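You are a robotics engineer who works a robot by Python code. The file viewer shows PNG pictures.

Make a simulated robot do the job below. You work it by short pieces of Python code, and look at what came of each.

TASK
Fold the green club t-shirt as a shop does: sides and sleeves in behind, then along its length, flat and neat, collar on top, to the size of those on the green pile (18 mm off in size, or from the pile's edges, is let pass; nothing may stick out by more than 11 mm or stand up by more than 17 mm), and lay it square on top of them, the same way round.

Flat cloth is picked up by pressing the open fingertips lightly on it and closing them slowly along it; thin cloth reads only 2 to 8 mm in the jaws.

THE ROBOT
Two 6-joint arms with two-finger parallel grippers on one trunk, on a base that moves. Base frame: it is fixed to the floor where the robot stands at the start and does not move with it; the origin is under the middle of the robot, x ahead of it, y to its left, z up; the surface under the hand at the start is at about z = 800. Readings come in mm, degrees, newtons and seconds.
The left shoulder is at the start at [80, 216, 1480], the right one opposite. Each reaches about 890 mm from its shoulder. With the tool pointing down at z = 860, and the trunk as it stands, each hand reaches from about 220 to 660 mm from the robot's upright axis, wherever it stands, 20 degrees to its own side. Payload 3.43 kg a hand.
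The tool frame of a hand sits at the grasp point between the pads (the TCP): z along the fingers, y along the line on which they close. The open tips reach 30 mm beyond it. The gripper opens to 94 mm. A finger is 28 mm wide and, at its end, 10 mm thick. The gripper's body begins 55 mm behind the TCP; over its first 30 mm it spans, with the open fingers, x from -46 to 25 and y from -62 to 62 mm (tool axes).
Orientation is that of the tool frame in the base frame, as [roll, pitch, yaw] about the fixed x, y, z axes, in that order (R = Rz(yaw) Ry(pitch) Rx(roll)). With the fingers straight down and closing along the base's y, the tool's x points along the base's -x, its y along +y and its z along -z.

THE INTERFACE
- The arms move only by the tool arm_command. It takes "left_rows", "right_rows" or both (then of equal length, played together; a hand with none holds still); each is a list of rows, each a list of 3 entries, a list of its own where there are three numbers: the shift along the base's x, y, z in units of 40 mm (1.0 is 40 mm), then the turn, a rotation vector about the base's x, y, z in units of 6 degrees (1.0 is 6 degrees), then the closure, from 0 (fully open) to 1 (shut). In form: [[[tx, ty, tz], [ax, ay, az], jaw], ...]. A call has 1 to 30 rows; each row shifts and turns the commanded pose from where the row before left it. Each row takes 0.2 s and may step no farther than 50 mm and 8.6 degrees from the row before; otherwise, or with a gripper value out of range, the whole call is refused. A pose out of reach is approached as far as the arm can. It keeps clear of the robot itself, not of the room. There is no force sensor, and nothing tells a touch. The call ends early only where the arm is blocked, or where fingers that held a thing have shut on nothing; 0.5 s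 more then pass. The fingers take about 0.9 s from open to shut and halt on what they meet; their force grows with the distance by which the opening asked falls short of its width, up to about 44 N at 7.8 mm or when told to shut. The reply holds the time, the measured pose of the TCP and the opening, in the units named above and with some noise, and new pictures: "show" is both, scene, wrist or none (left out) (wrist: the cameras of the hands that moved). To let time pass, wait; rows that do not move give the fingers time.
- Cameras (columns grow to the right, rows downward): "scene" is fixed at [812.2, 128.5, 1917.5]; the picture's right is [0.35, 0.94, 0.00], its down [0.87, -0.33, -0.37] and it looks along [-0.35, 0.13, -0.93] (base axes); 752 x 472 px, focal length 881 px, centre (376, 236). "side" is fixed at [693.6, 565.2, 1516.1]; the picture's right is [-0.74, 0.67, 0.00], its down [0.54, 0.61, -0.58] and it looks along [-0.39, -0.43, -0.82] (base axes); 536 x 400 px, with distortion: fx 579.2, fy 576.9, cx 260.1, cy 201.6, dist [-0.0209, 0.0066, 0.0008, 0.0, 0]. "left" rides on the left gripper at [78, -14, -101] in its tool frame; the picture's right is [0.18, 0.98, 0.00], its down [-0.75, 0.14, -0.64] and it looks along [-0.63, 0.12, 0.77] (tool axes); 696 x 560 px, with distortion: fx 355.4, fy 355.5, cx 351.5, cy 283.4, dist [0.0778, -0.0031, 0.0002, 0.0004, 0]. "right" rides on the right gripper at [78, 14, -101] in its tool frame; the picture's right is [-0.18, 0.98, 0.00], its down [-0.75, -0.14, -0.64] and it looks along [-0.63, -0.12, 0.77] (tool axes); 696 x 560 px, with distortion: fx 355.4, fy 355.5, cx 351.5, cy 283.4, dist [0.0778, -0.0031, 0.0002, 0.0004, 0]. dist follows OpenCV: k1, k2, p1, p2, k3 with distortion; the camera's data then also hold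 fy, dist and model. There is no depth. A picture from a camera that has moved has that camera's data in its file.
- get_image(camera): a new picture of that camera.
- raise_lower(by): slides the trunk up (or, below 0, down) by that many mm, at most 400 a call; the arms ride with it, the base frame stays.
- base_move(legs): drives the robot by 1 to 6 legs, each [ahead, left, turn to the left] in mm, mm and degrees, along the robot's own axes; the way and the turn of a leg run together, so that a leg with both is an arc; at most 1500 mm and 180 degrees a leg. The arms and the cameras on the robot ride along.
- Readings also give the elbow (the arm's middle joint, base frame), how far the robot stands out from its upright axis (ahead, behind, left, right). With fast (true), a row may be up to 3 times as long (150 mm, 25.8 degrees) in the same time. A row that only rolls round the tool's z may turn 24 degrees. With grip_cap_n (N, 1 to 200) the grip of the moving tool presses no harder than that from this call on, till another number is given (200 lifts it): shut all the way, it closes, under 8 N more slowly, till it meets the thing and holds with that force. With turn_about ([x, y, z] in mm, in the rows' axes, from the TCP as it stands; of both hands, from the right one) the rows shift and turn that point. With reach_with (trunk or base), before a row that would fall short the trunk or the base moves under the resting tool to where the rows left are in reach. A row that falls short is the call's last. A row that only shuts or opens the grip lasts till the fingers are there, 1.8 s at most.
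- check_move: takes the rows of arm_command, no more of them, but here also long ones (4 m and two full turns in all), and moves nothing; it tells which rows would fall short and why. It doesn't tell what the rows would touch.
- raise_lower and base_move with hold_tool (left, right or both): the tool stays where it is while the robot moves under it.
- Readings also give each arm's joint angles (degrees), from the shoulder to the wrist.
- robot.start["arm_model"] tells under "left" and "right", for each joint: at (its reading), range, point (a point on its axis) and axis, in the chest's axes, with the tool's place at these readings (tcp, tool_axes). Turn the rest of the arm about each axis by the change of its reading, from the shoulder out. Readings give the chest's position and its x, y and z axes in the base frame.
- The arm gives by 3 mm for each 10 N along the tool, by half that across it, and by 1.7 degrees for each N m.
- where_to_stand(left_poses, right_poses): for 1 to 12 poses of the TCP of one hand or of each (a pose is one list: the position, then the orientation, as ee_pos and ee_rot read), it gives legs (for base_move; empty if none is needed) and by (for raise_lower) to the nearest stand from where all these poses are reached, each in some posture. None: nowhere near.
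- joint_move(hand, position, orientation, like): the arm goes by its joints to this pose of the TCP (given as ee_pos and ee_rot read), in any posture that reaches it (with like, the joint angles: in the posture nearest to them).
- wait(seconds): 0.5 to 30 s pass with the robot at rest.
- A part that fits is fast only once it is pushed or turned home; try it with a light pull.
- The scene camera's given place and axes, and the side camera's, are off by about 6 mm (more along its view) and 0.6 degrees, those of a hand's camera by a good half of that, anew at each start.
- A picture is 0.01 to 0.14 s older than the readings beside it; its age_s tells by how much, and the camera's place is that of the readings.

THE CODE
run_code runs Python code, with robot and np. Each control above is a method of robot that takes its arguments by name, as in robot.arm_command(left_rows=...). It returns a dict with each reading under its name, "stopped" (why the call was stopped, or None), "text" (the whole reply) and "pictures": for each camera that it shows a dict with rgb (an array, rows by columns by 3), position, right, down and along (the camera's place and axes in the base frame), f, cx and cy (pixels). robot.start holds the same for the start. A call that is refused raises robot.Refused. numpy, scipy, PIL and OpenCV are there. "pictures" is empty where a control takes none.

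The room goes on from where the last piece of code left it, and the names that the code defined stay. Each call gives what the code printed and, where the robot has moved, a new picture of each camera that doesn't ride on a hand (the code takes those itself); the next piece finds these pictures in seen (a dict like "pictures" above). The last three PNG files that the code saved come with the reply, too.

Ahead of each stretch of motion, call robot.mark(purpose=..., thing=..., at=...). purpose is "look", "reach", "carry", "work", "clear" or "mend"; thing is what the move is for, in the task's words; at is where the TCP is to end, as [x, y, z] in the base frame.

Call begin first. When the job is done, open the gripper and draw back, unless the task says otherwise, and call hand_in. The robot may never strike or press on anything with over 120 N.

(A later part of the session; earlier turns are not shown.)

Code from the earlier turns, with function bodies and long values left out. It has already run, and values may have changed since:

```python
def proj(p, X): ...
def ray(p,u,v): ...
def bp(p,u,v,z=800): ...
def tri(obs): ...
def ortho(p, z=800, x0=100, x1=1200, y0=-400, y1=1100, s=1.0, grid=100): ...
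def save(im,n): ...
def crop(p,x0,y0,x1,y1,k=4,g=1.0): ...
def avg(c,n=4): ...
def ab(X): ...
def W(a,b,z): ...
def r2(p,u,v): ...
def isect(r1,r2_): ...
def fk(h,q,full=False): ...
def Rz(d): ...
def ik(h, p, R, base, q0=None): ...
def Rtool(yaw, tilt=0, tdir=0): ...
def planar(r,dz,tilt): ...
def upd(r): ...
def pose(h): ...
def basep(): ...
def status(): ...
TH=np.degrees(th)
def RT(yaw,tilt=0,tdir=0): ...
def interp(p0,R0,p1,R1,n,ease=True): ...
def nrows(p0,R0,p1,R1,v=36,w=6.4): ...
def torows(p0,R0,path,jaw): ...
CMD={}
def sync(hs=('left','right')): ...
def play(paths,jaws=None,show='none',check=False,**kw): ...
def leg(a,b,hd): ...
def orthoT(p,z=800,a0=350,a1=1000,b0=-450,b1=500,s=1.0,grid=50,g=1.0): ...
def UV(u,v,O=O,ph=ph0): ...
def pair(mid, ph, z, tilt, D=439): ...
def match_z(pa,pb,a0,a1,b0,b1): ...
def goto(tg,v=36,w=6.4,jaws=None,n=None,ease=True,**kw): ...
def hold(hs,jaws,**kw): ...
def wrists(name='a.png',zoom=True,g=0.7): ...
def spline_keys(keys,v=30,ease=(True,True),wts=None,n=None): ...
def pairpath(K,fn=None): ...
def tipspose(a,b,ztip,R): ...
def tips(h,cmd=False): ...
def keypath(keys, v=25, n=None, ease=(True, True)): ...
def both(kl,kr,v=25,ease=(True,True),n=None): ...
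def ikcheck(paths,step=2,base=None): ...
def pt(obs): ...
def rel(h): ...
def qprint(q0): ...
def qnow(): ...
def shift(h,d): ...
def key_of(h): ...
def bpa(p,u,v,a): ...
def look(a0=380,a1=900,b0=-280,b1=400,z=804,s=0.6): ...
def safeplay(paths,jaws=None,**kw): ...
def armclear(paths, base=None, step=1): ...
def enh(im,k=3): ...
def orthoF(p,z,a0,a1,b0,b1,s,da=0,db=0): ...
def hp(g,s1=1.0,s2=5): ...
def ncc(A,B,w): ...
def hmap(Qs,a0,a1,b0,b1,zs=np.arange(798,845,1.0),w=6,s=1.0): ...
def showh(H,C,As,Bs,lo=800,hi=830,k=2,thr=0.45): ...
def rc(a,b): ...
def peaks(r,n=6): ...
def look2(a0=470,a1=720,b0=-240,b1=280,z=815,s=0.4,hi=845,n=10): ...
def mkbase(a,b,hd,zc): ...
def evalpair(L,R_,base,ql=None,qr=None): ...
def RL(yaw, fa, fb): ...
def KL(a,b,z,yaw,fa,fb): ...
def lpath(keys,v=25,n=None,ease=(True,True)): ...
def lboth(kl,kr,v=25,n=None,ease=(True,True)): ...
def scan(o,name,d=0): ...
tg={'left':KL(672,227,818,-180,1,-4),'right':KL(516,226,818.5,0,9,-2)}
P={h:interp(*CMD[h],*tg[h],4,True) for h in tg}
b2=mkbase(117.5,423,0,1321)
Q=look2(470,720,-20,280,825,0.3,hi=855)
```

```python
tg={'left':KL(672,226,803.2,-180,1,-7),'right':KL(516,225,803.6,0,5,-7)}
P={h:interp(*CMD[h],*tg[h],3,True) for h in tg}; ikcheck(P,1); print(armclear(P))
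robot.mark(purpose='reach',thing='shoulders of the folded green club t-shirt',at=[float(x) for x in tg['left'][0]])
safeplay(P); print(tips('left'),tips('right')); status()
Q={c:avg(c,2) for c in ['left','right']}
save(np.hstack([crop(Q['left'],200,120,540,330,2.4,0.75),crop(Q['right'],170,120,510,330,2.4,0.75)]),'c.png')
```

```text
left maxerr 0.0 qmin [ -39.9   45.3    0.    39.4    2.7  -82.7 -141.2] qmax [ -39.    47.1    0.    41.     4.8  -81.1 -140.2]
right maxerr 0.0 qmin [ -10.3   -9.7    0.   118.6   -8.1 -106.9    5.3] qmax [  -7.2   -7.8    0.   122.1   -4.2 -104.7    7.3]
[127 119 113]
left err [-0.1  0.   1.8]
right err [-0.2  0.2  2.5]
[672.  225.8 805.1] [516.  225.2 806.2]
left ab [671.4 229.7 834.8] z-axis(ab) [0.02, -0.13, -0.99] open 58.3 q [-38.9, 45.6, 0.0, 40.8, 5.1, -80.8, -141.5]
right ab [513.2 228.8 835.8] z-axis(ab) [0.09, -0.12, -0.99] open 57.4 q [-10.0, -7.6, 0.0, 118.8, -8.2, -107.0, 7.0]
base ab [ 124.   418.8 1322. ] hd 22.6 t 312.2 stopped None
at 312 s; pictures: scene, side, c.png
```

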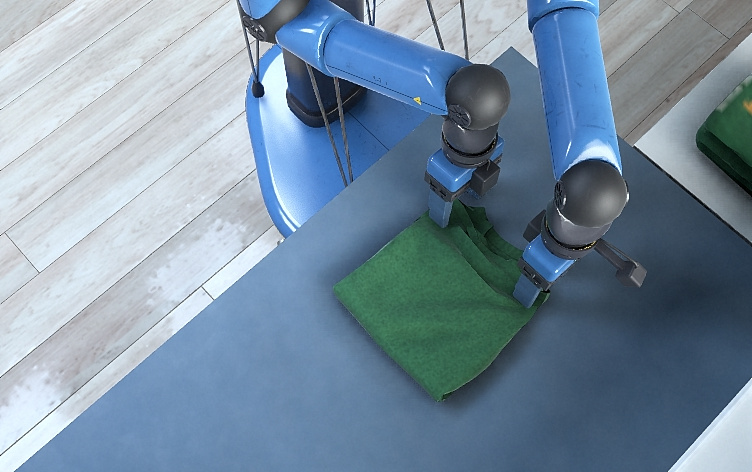

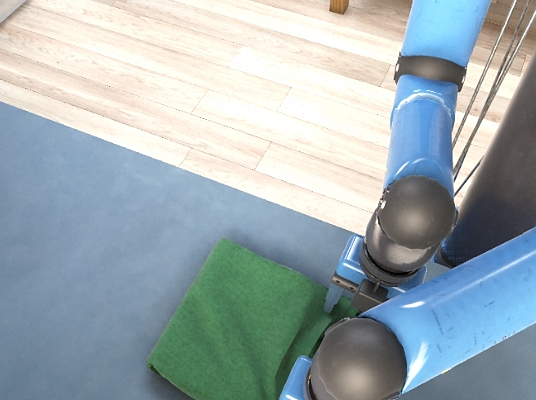

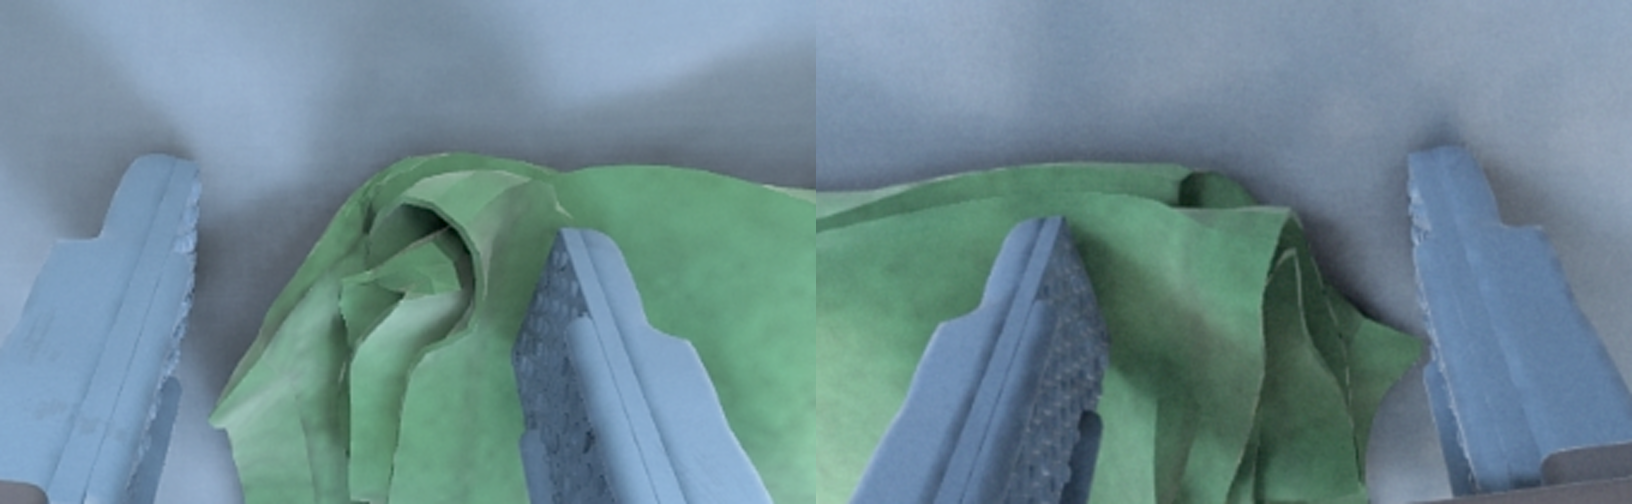

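```python
ops=[53,48,43,38,33,28,24,20]
P={'left':[],'right':[]}
for op in ops:
    rl=-np.interp(op,[20,25,40,58],[13,12.5,9.5,7]); z=np.interp(op,[12,25,40,58],[805.3,803.9,803.3,803.2])
    P['left'].append(KL(672,226,z,-180,1,rl)); P['right'].append(KL(516,225,z+0.5,0,5,rl))
print(armclear(P))
jj=[1-o/94 for o in ops]
r=safeplay(P,{'left':jj,'right':jj}); print(tips('left'),tips('right')); status()
Q={c:avg(c,2) for c in ['left','right']}
save(np.hstack([crop(Q['left'],200,120,540,330,2.4,0.75),crop(Q['right'],170,120,510,330,2.4,0.75)]),'c.png')
```

```text
[113 112 111 111 110 109 108 108]
left err [0.  0.6 1.7]
right err [-0.5  0.4  0.9]
[672.1 226.5 806.2] [515.6 225.3 805.9]
left ab [671.5 233.3 835.4] z-axis(ab) [0.02, -0.23, -0.97] open 19.2 q [-37.1, 41.4, 0.0, 48.2, 9.9, -80.8, -143.5]
right ab [512.9 232.1 835. ] z-axis(ab) [0.09, -0.23, -0.97] open 19.2 q [-14.6, -7.0, 0.0, 117.4, -14.8, -108.1, 9.2]
base ab [ 123.9  418.9 1321.7] hd 22.6 t 314.0 stopped None
at 315 s; pictures: scene, side, c.png
```

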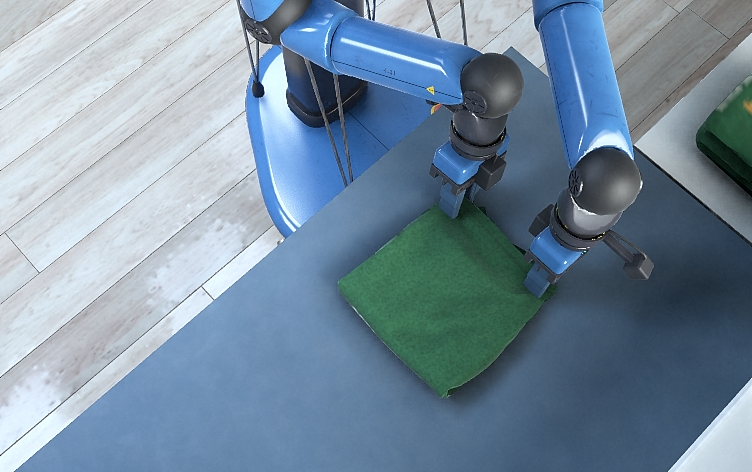

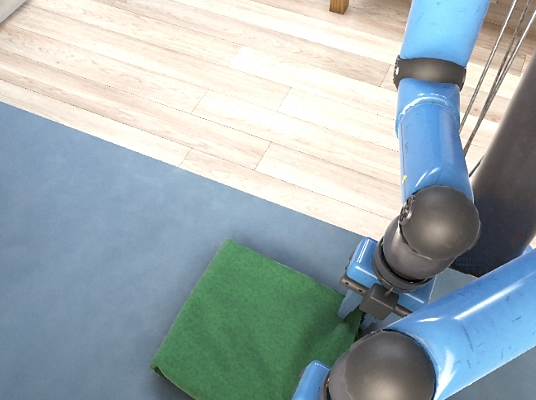

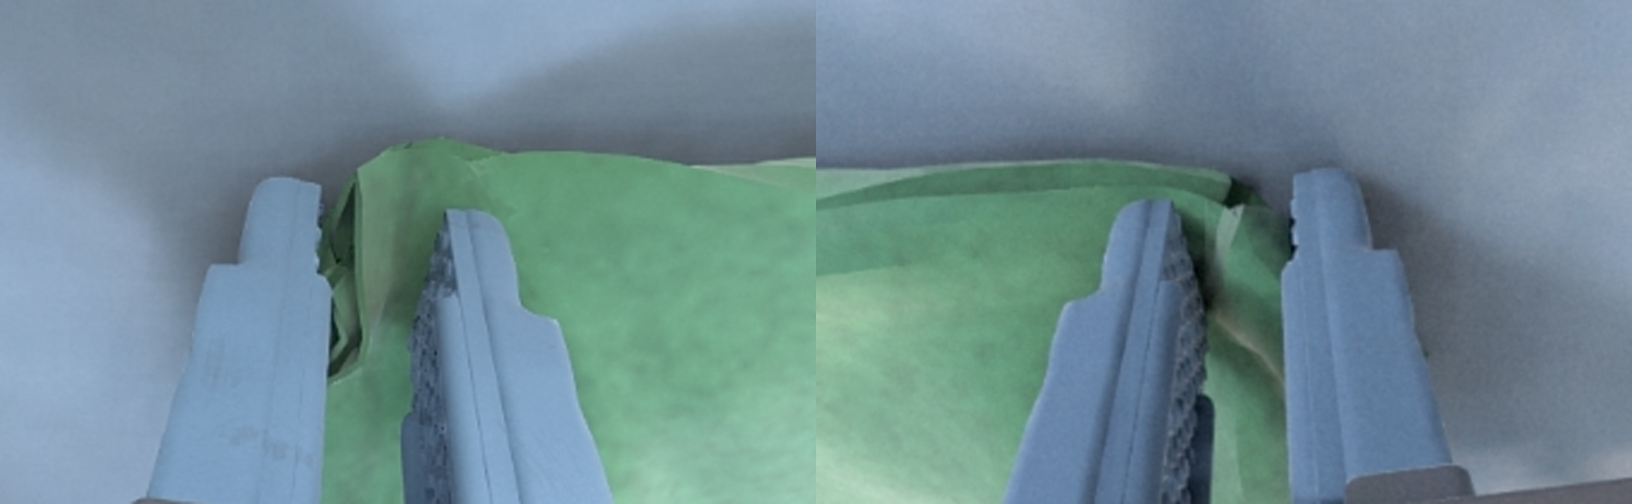

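```python
tg={'left':KL(672,226,805.6,-180,1,-13),'right':KL(516,225,806,0,5,-13)}
P={h:[tg[h]]*3 for h in tg}
r=safeplay(P,{'left':[0.87,0.95,1],'right':[0.87,0.95,1]})
if r['stopped']: sync(); hold(['left','right'],{'left':[1],'right':[1]})
print(tips('left'),tips('right')); status()
Q=look2(470,720,-20,280,815,0.3,hi=855)
save(np.hstack([crop(Q['left'],200,120,540,380,2.4,0.75),crop(Q['right'],170,120,510,380,2.4,0.75)]),'c.png')
```

```text
left err [-0.  -0.   3.4]
right err [-0.7  0.2  0.8]
[672.1 225.8 809. ] [515.4 225.2 806.8]
left ab [671.5 232.7 838.2] z-axis(ab) [0.02, -0.23, -0.97] open 7.2 q [-37.0, 41.2, 0.0, 48.9, 10.0, -81.1, -143.5]
right ab [512.7 232.  835.9] z-axis(ab) [0.09, -0.23, -0.97] open 4.0 q [-14.6, -7.0, 0.0, 117.5, -14.7, -108.1, 9.2]
base ab [ 123.9  418.8 1321.8] hd 22.6 t 321.1 stopped None
at 321 s; pictures: scene, side, a.png, b.png, c.png
```

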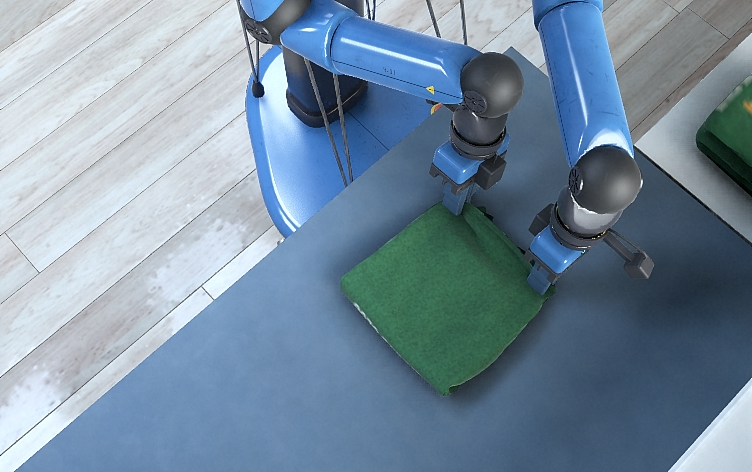

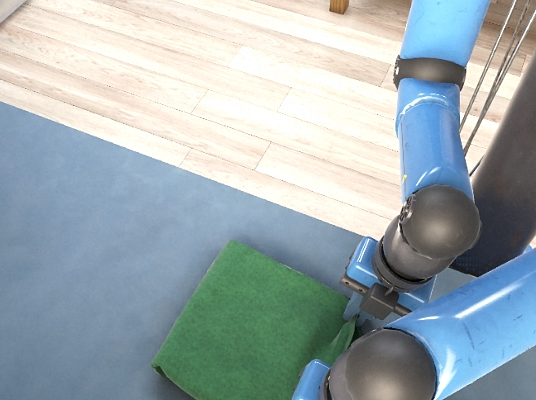

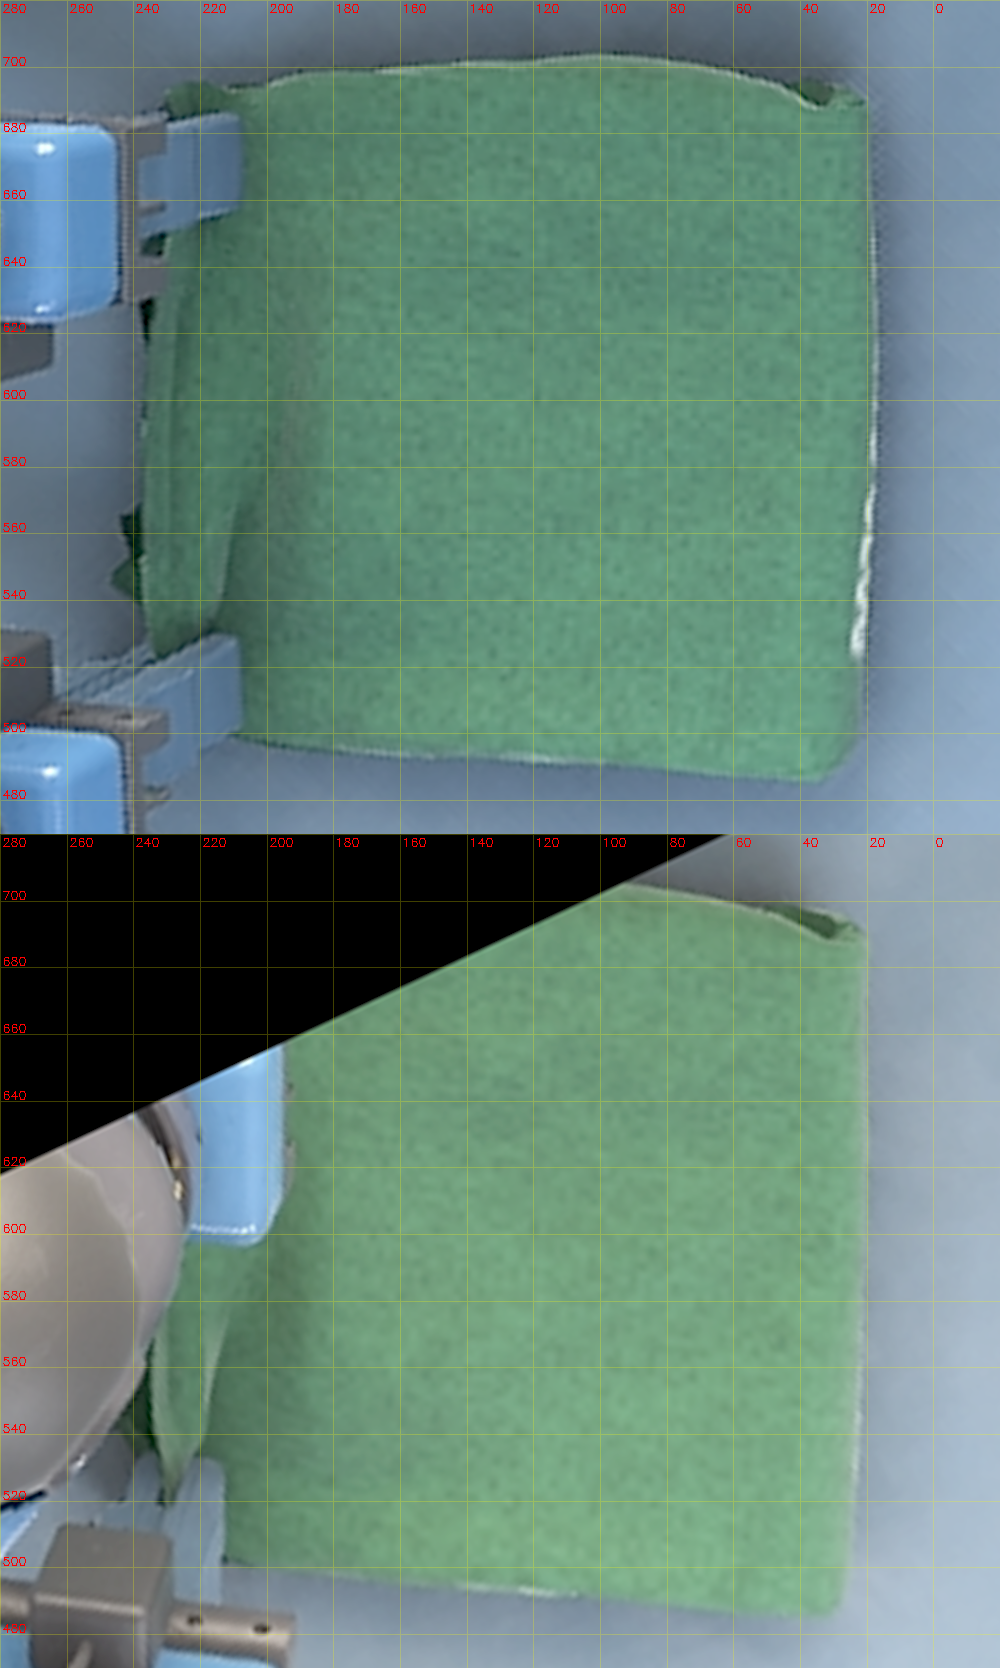

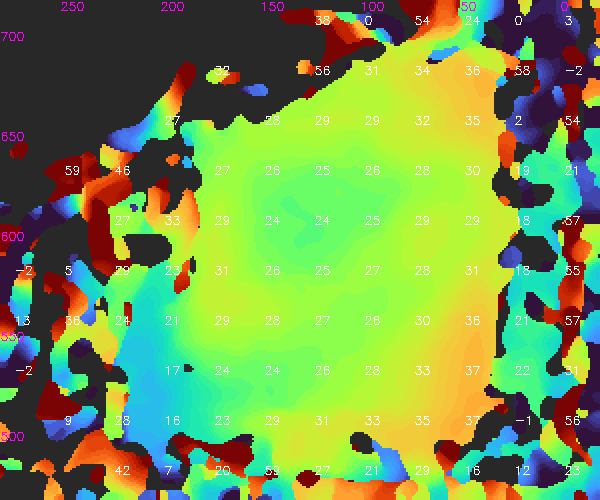

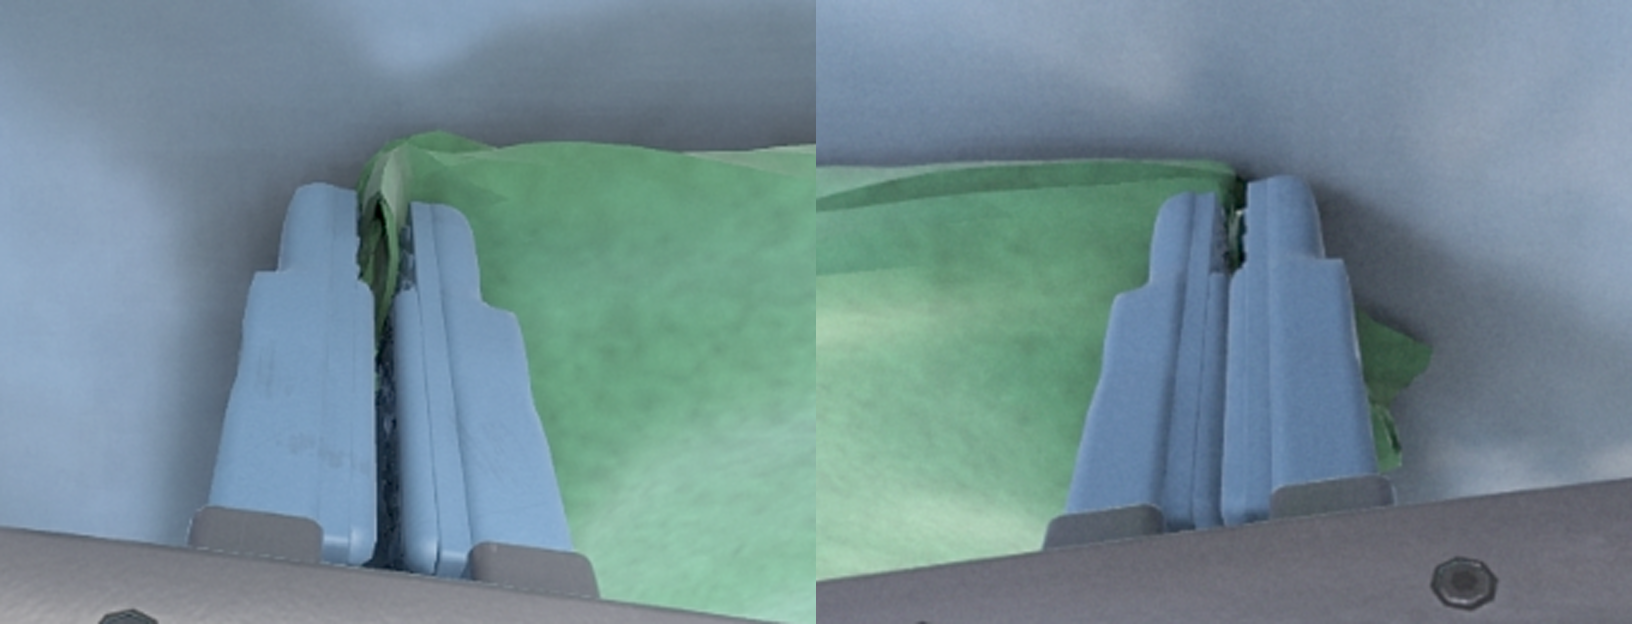

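```python
ops=[14,20,26,32,38,44,50,56,58]
P={'left':[],'right':[]}
for op in ops:
    rl=-np.interp(op,[20,25,40,58],[12,11.5,8.5,6]); z=np.interp(op,[12,25,40,58],[806,804.8,804.3,804.2])
    P['left'].append(KL(672,226,z,-180,1,rl)); P['right'].append(KL(516,225,z+0.5,0,5,rl))
jj=[1-o/94 for o in ops]
robot.mark(purpose='mend',thing='shoulders of the folded green club t-shirt: pinch anew',at=[float(x) for x in P['left'][-1][0]])
r=safeplay(P,{'left':jj,'right':jj}); print(tips('left'),tips('right')); status()
Q=look2(470,720,-20,280,815,0.3,hi=855)
save(np.hstack([crop(Q['left'],200,120,540,380,2.4,0.75),crop(Q['right'],170,120,510,380,2.4,0.75)]),'c.png')
```

```text
left err [0.3 0.9 1.1]
right err [-0.5  0.9  1.1]
[672.3 226.8 805.3] [515.5 225.8 805.8]
left ab [671.8 230.1 835.1] z-axis(ab) [0.02, -0.11, -0.99] open 58.7 q [-39.1, 46.5, 0.0, 39.3, 4.2, -81.1, -141.2]
right ab [512.9 229.  835.5] z-axis(ab) [0.09, -0.11, -0.99] open 56.2 q [-9.5, -7.7, 0.0, 119.0, -7.3, -107.1, 6.7]
base ab [ 123.9  418.8 1321.8] hd 22.6 t 328.7 stopped None
at 329 s; pictures: scene, side, a.png, b.png, c.png
```

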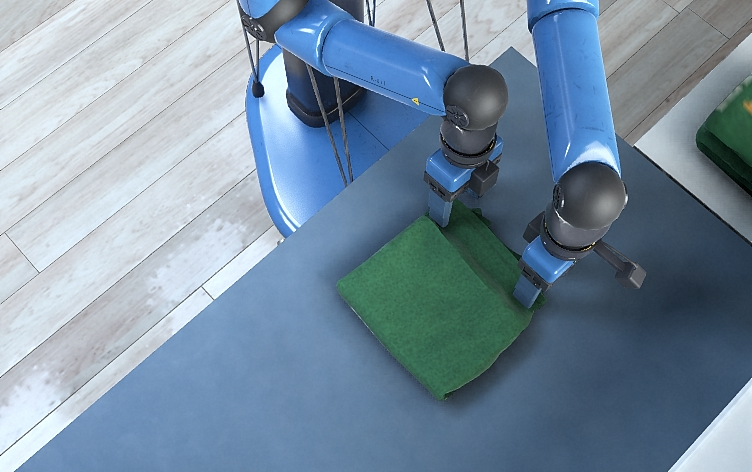

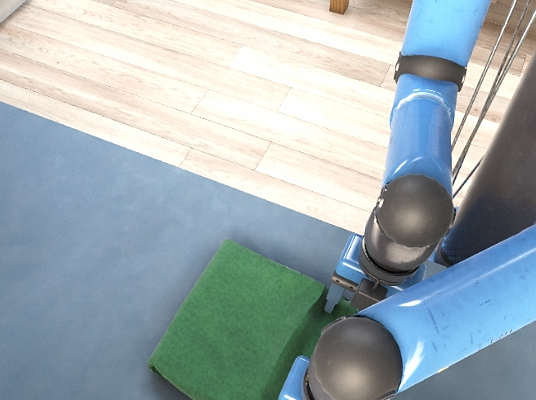

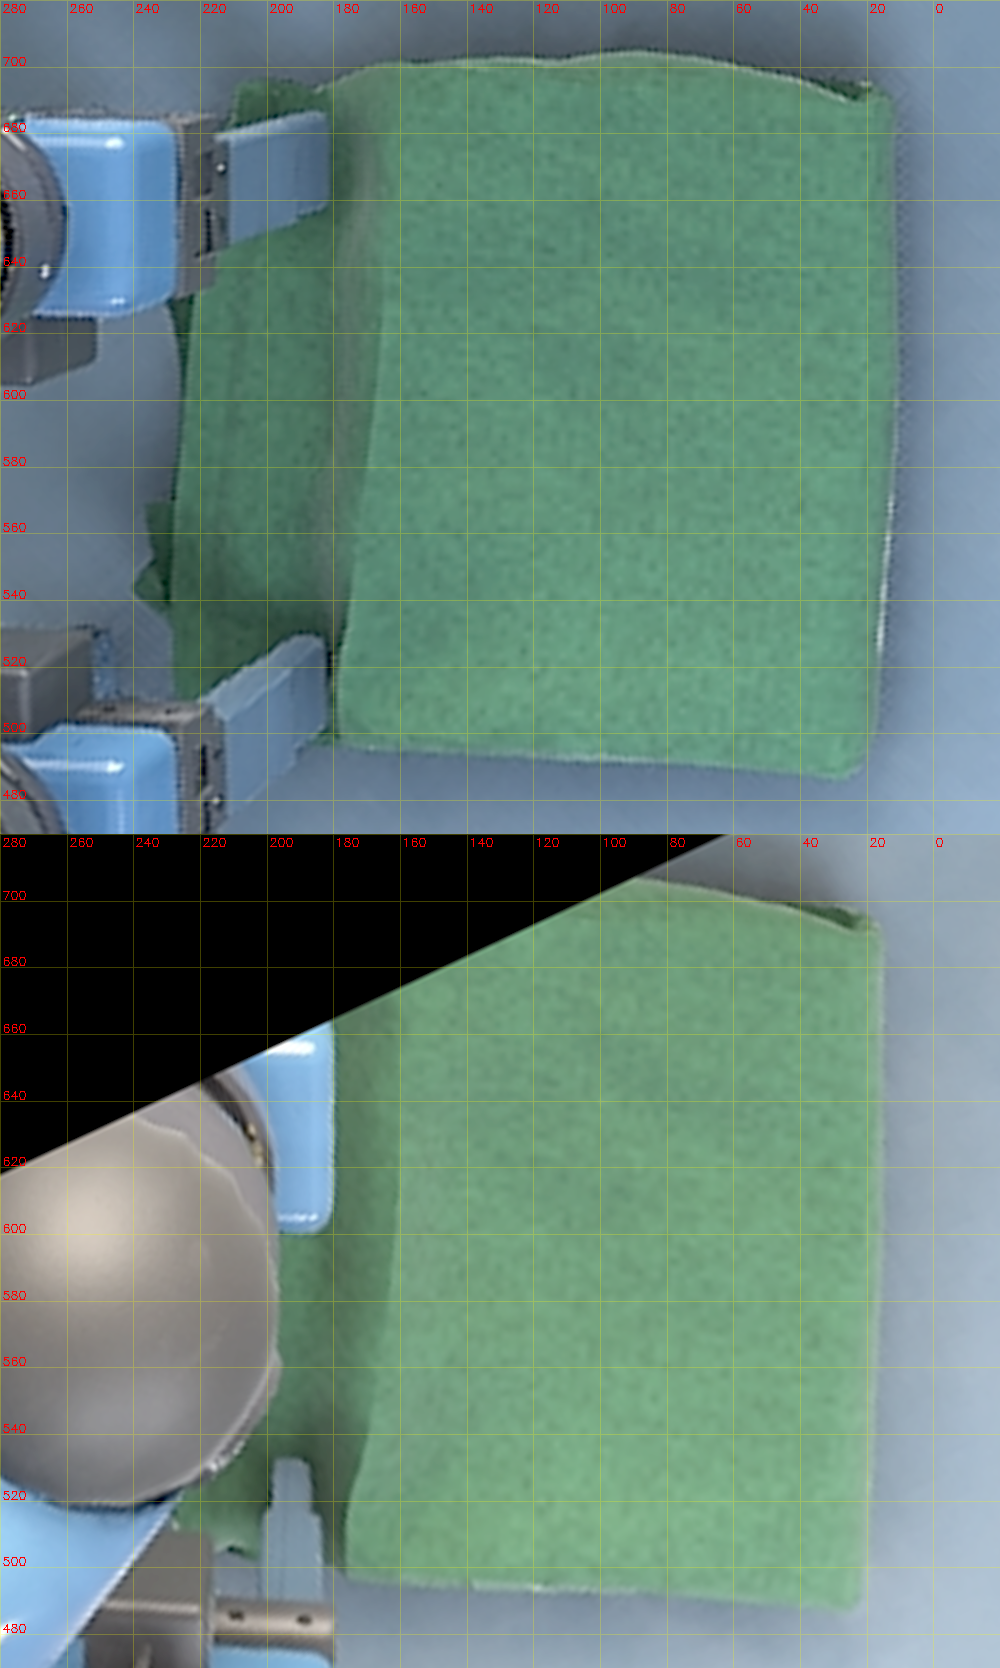

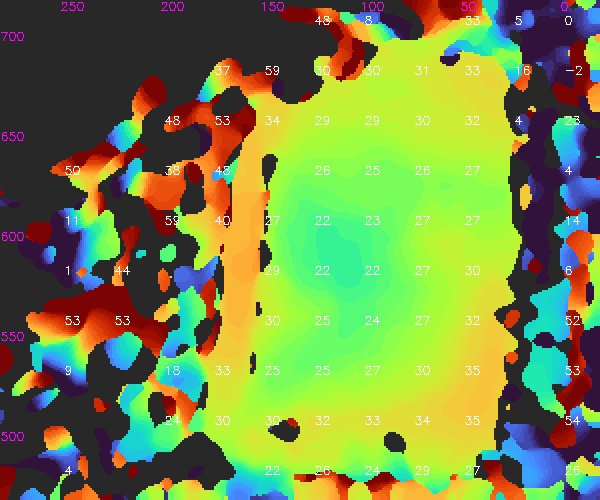

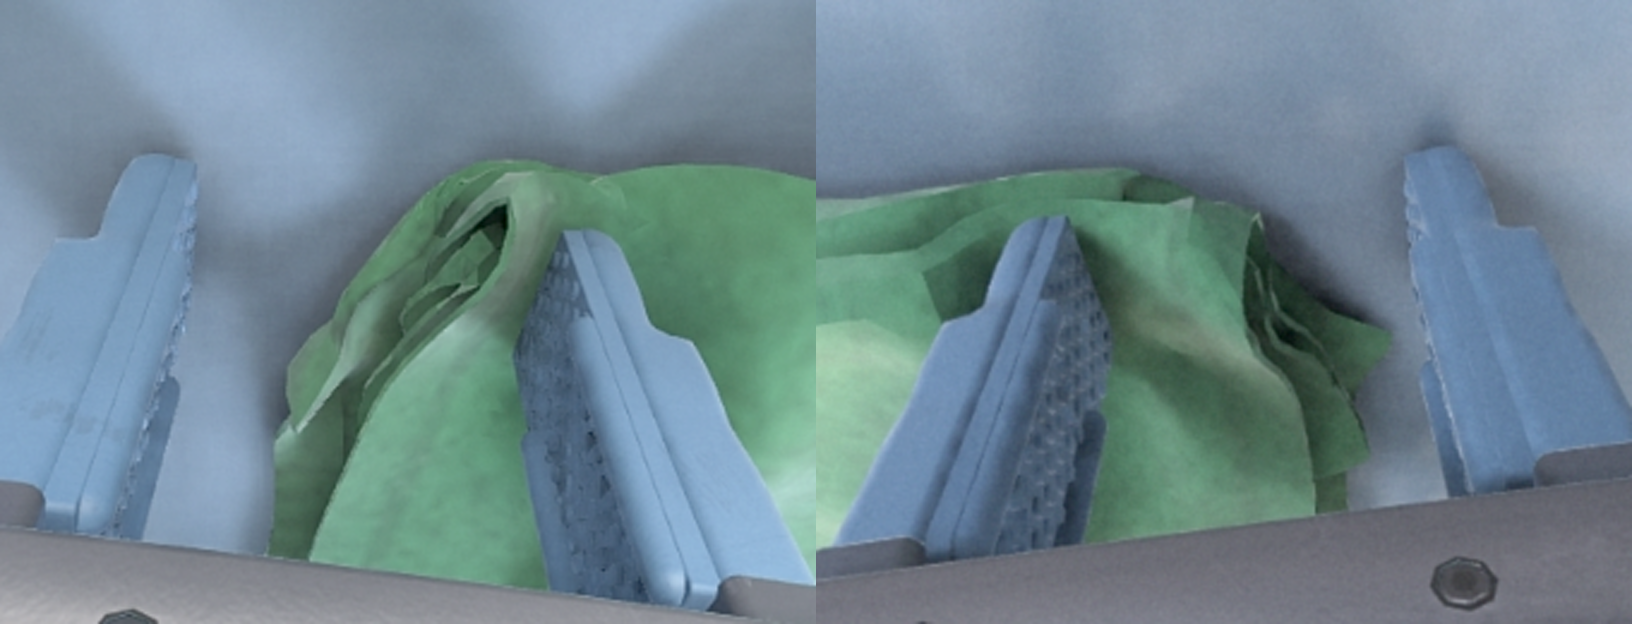

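```python
ops=[53,48,43,38,33,28,24,20,17]
P={'left':[],'right':[]}
for op in ops:
    rl=-np.interp(op,[17,25,40,58],[13,12.5,9.2,6.5]); z=np.interp(op,[12,25,40,58],[805,803.6,803.1,803.1])
    P['left'].append(KL(672,196+op/2,z,-180,1,rl)); P['right'].append(KL(516,196+op/2,z+0.5,0,5,rl))
jj=[1-o/94 for o in ops]; ikcheck(P,3); print(armclear(P))
r=safeplay(P,{'left':jj,'right':jj}); print(tips('left'),tips('right')); status()
Q=look2(470,720,-20,280,815,0.3,hi=855)
save(np.hstack([crop(Q['left'],200,120,540,380,2.4,0.75),crop(Q['right'],170,120,510,380,2.4,0.75)]),'c.png')
```

```text
left maxerr 0.0 qmin [ -39.2   44.7    0.    39.9    5.   -80.4 -142.3] qmax [ -38.6   45.9    0.    41.6    9.7  -77.2 -141.1]
right maxerr 0.0 qmin [ -11.3   -7.8    0.   117.9  -14.4 -107.1    5.9] qmax [ -10.    -7.7    0.   118.6   -8.3 -106.8    6.9]
[113 113 113 113 113 112 112 112 112]
left err [-0.4  1.6  1. ]
right err [-0.4  0.9  1.2]
[671.4 206.1 805.5] [515.6 205.4 806.2]
left ab [671.1 212.9 834.7] z-axis(ab) [0.01, -0.22, -0.97] open 17.3 q [-38.6, 45.6, 0.0, 40.1, 9.9, -77.2, -142.8]
right ab [513.  212.1 835.3] z-axis(ab) [0.09, -0.22, -0.97] open 16.9 q [-10.7, -7.5, 0.0, 118.0, -14.3, -107.4, 5.7]
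base ab [ 123.9  418.8 1321.8] hd 22.6 t 330.8 stopped None
at 331 s; pictures: scene, side, a.png, b.png, c.png
```

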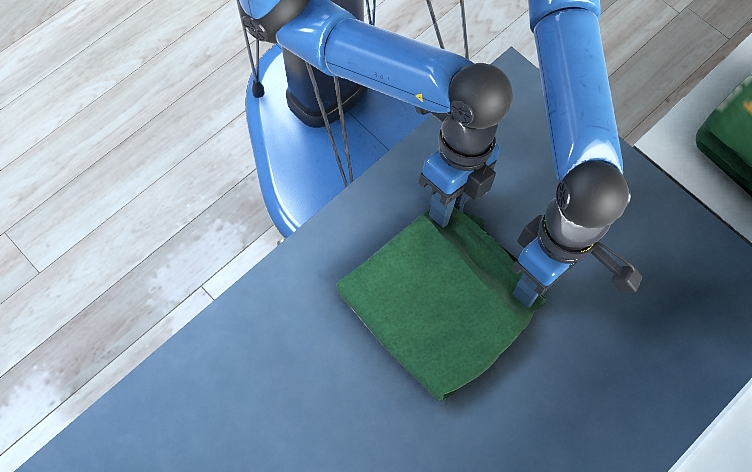

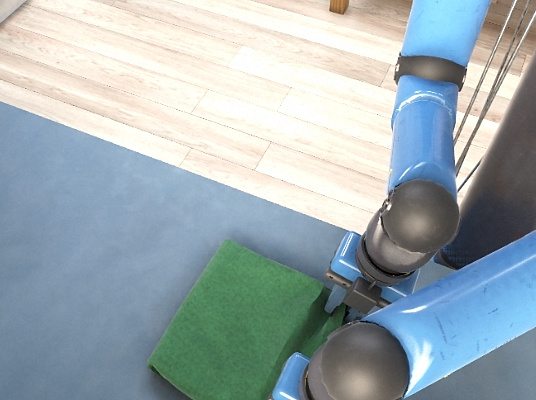

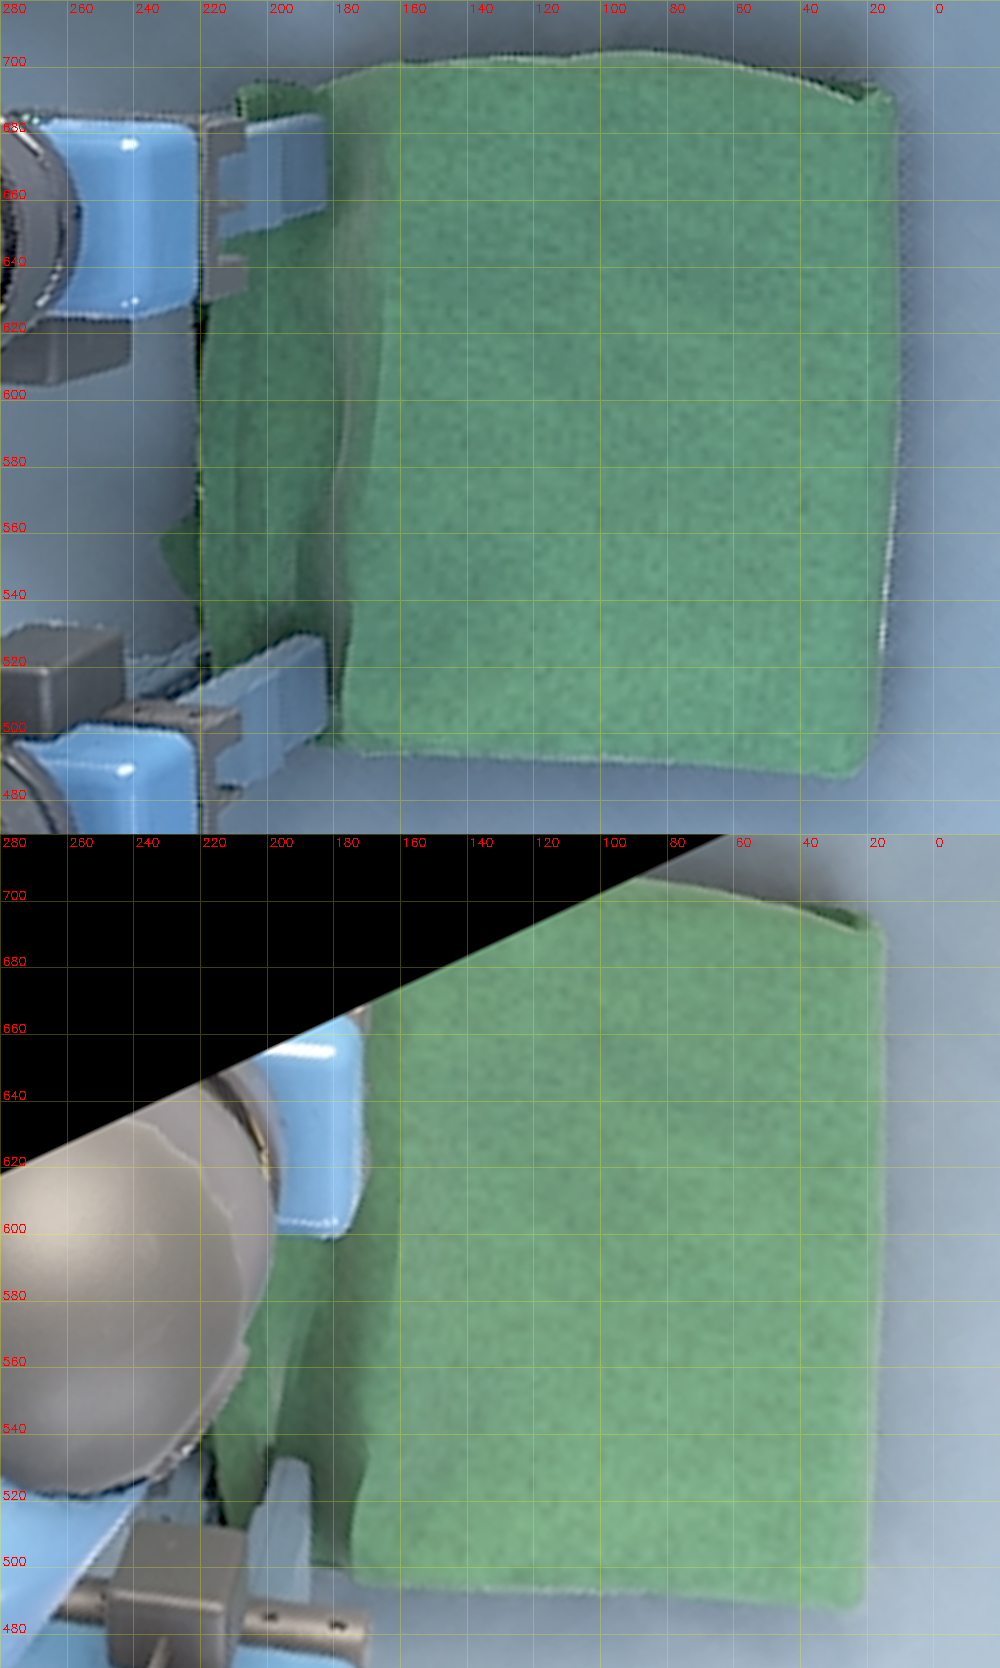

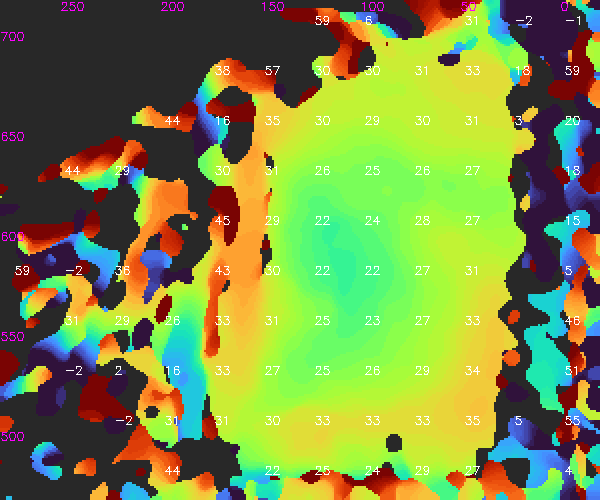

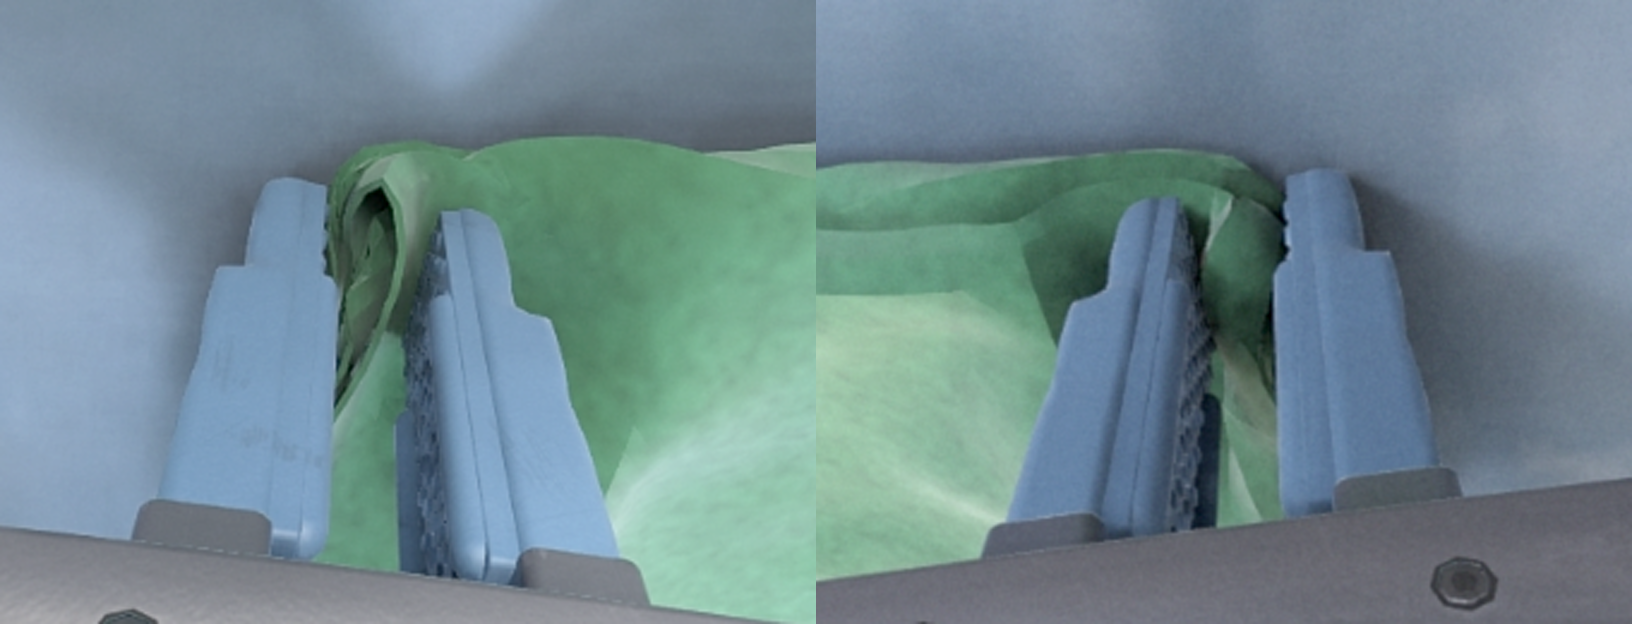

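```python
P={'left':[KL(672,b,z,-180,1,-13) for b,z in((202,805.3),(200.5,806),(200.5,806))],'right':[KL(516,b,z+0.5,0,5,-13) for b,z in((202,805.3),(200.5,806),(200.5,806))]}
r=safeplay(P,{'left':[0.88,0.95,1],'right':[0.88,0.95,1]})
if r['stopped']: sync(); hold(['left','right'],{'left':[1],'right':[1]})
print(tips('left'),tips('right')); status()
Q={c:avg(c,2) for c in ['left','right']}
save(np.hstack([crop(Q['left'],200,120,540,380,2.4,0.75),crop(Q['right'],170,120,510,380,2.4,0.75)]),'c.png')
```

```text
left err [0.1 1.2 2.4]
right err [-0.7  1.4  1.5]
[672.2 201.5 808.4] [515.4 201.8 808. ]
left ab [671.6 208.4 837.6] z-axis(ab) [0.02, -0.23, -0.97] open 5.3 q [-38.9, 46.0, 0.0, 39.9, 9.8, -76.8, -142.1]
right ab [512.7 208.6 837.1] z-axis(ab) [0.09, -0.23, -0.97] open 5.3 q [-10.1, -7.7, 0.0, 118.5, -14.5, -107.2, 5.1]
base ab [ 123.9  418.8 1321.8] hd 22.6 t 332.4 stopped None
at 333 s; pictures: scene, side, c.png
```

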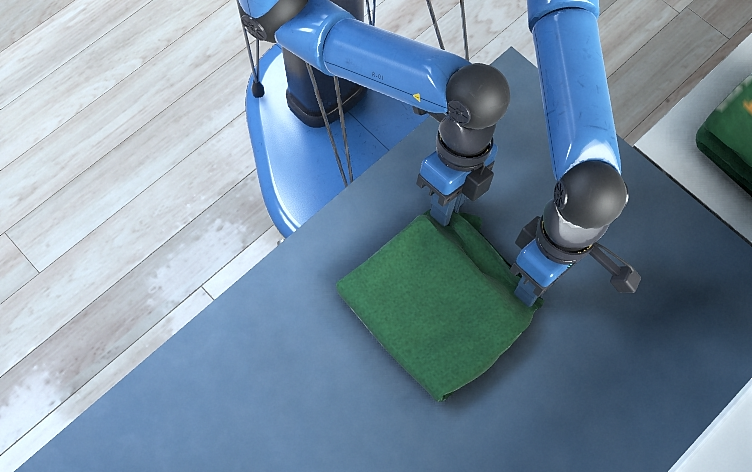

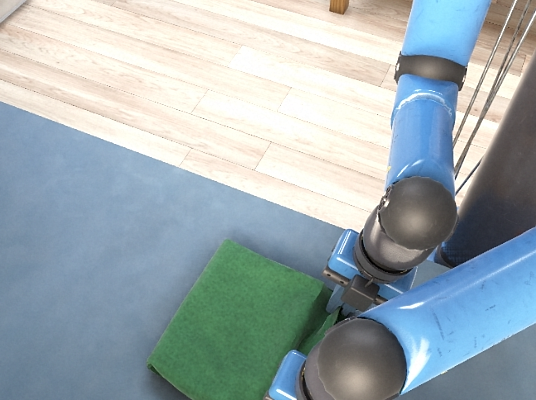

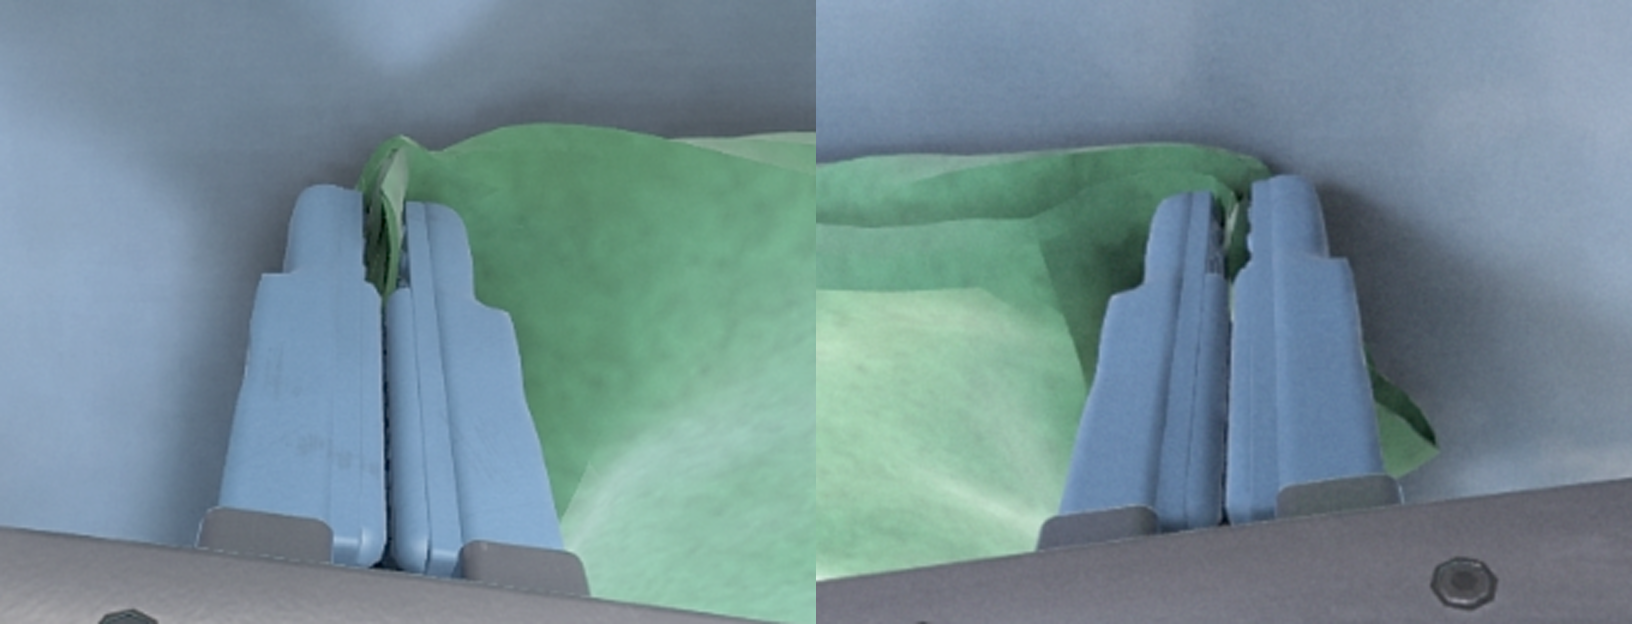

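```python
kl=[[672,200.5,806,-180,1,-13],[672,202,822,-180,1,-10],[672,204,856,-180,1,-4]]
kr=[[516,200.5,806.5,0,5,-13],[516,202,822,0,6,-10],[516,204,856,0,11,-4]]
P=lboth(kl,kr,v=12); ikcheck(P,1); print(armclear(P))
robot.mark(purpose='carry',thing='folded green club t-shirt, onto the green pile',at=[float(x) for x in W(830,713,925)])
safeplay(P); status()
Q=look(420,800,-50,350,815,0.4)
save(np.hstack([crop(Q['left'],150,60,600,380,1.8,0.75),crop(Q['right'],100,60,550,380,1.8,0.75)]),'c.png')
```

```text
n 7 dist [156. 156. 156. 156. 156. 156. 156.]
left maxerr 0.0 qmin [ -41.4   46.     0.    40.3    2.3  -88.1 -141.7] qmax [ -39.2   50.2    0.    41.5    9.1  -77.7 -138.2]
right maxerr 0.0 qmin [  -9.7   -9.6    0.   119.1  -13.7 -109.7    1.7] qmax [  -4.1   -7.8    0.   129.7   -5.  -107.6    4.8]
[114 115 118 121 126 130 132]
left err [-0.1 -0.3  0.2]
right err [-0.3  0.2  0.4]
left ab [671.4 205.8 886.1] z-axis(ab) [0.02, -0.07, -1.0] open 5.1 q [-41.4, 50.8, 0.0, 40.3, 2.5, -87.7, -138.4]
right ab [510.  206.3 885.8] z-axis(ab) [0.19, -0.07, -0.98] open 4.6 q [-4.1, -9.3, 0.0, 129.6, -5.2, -109.6, 1.6]
base ab [ 123.9  418.8 1321.8] hd 22.6 t 334.5 stopped None
at 336 s; pictures: scene, side, a.png, b.png, c.png
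```

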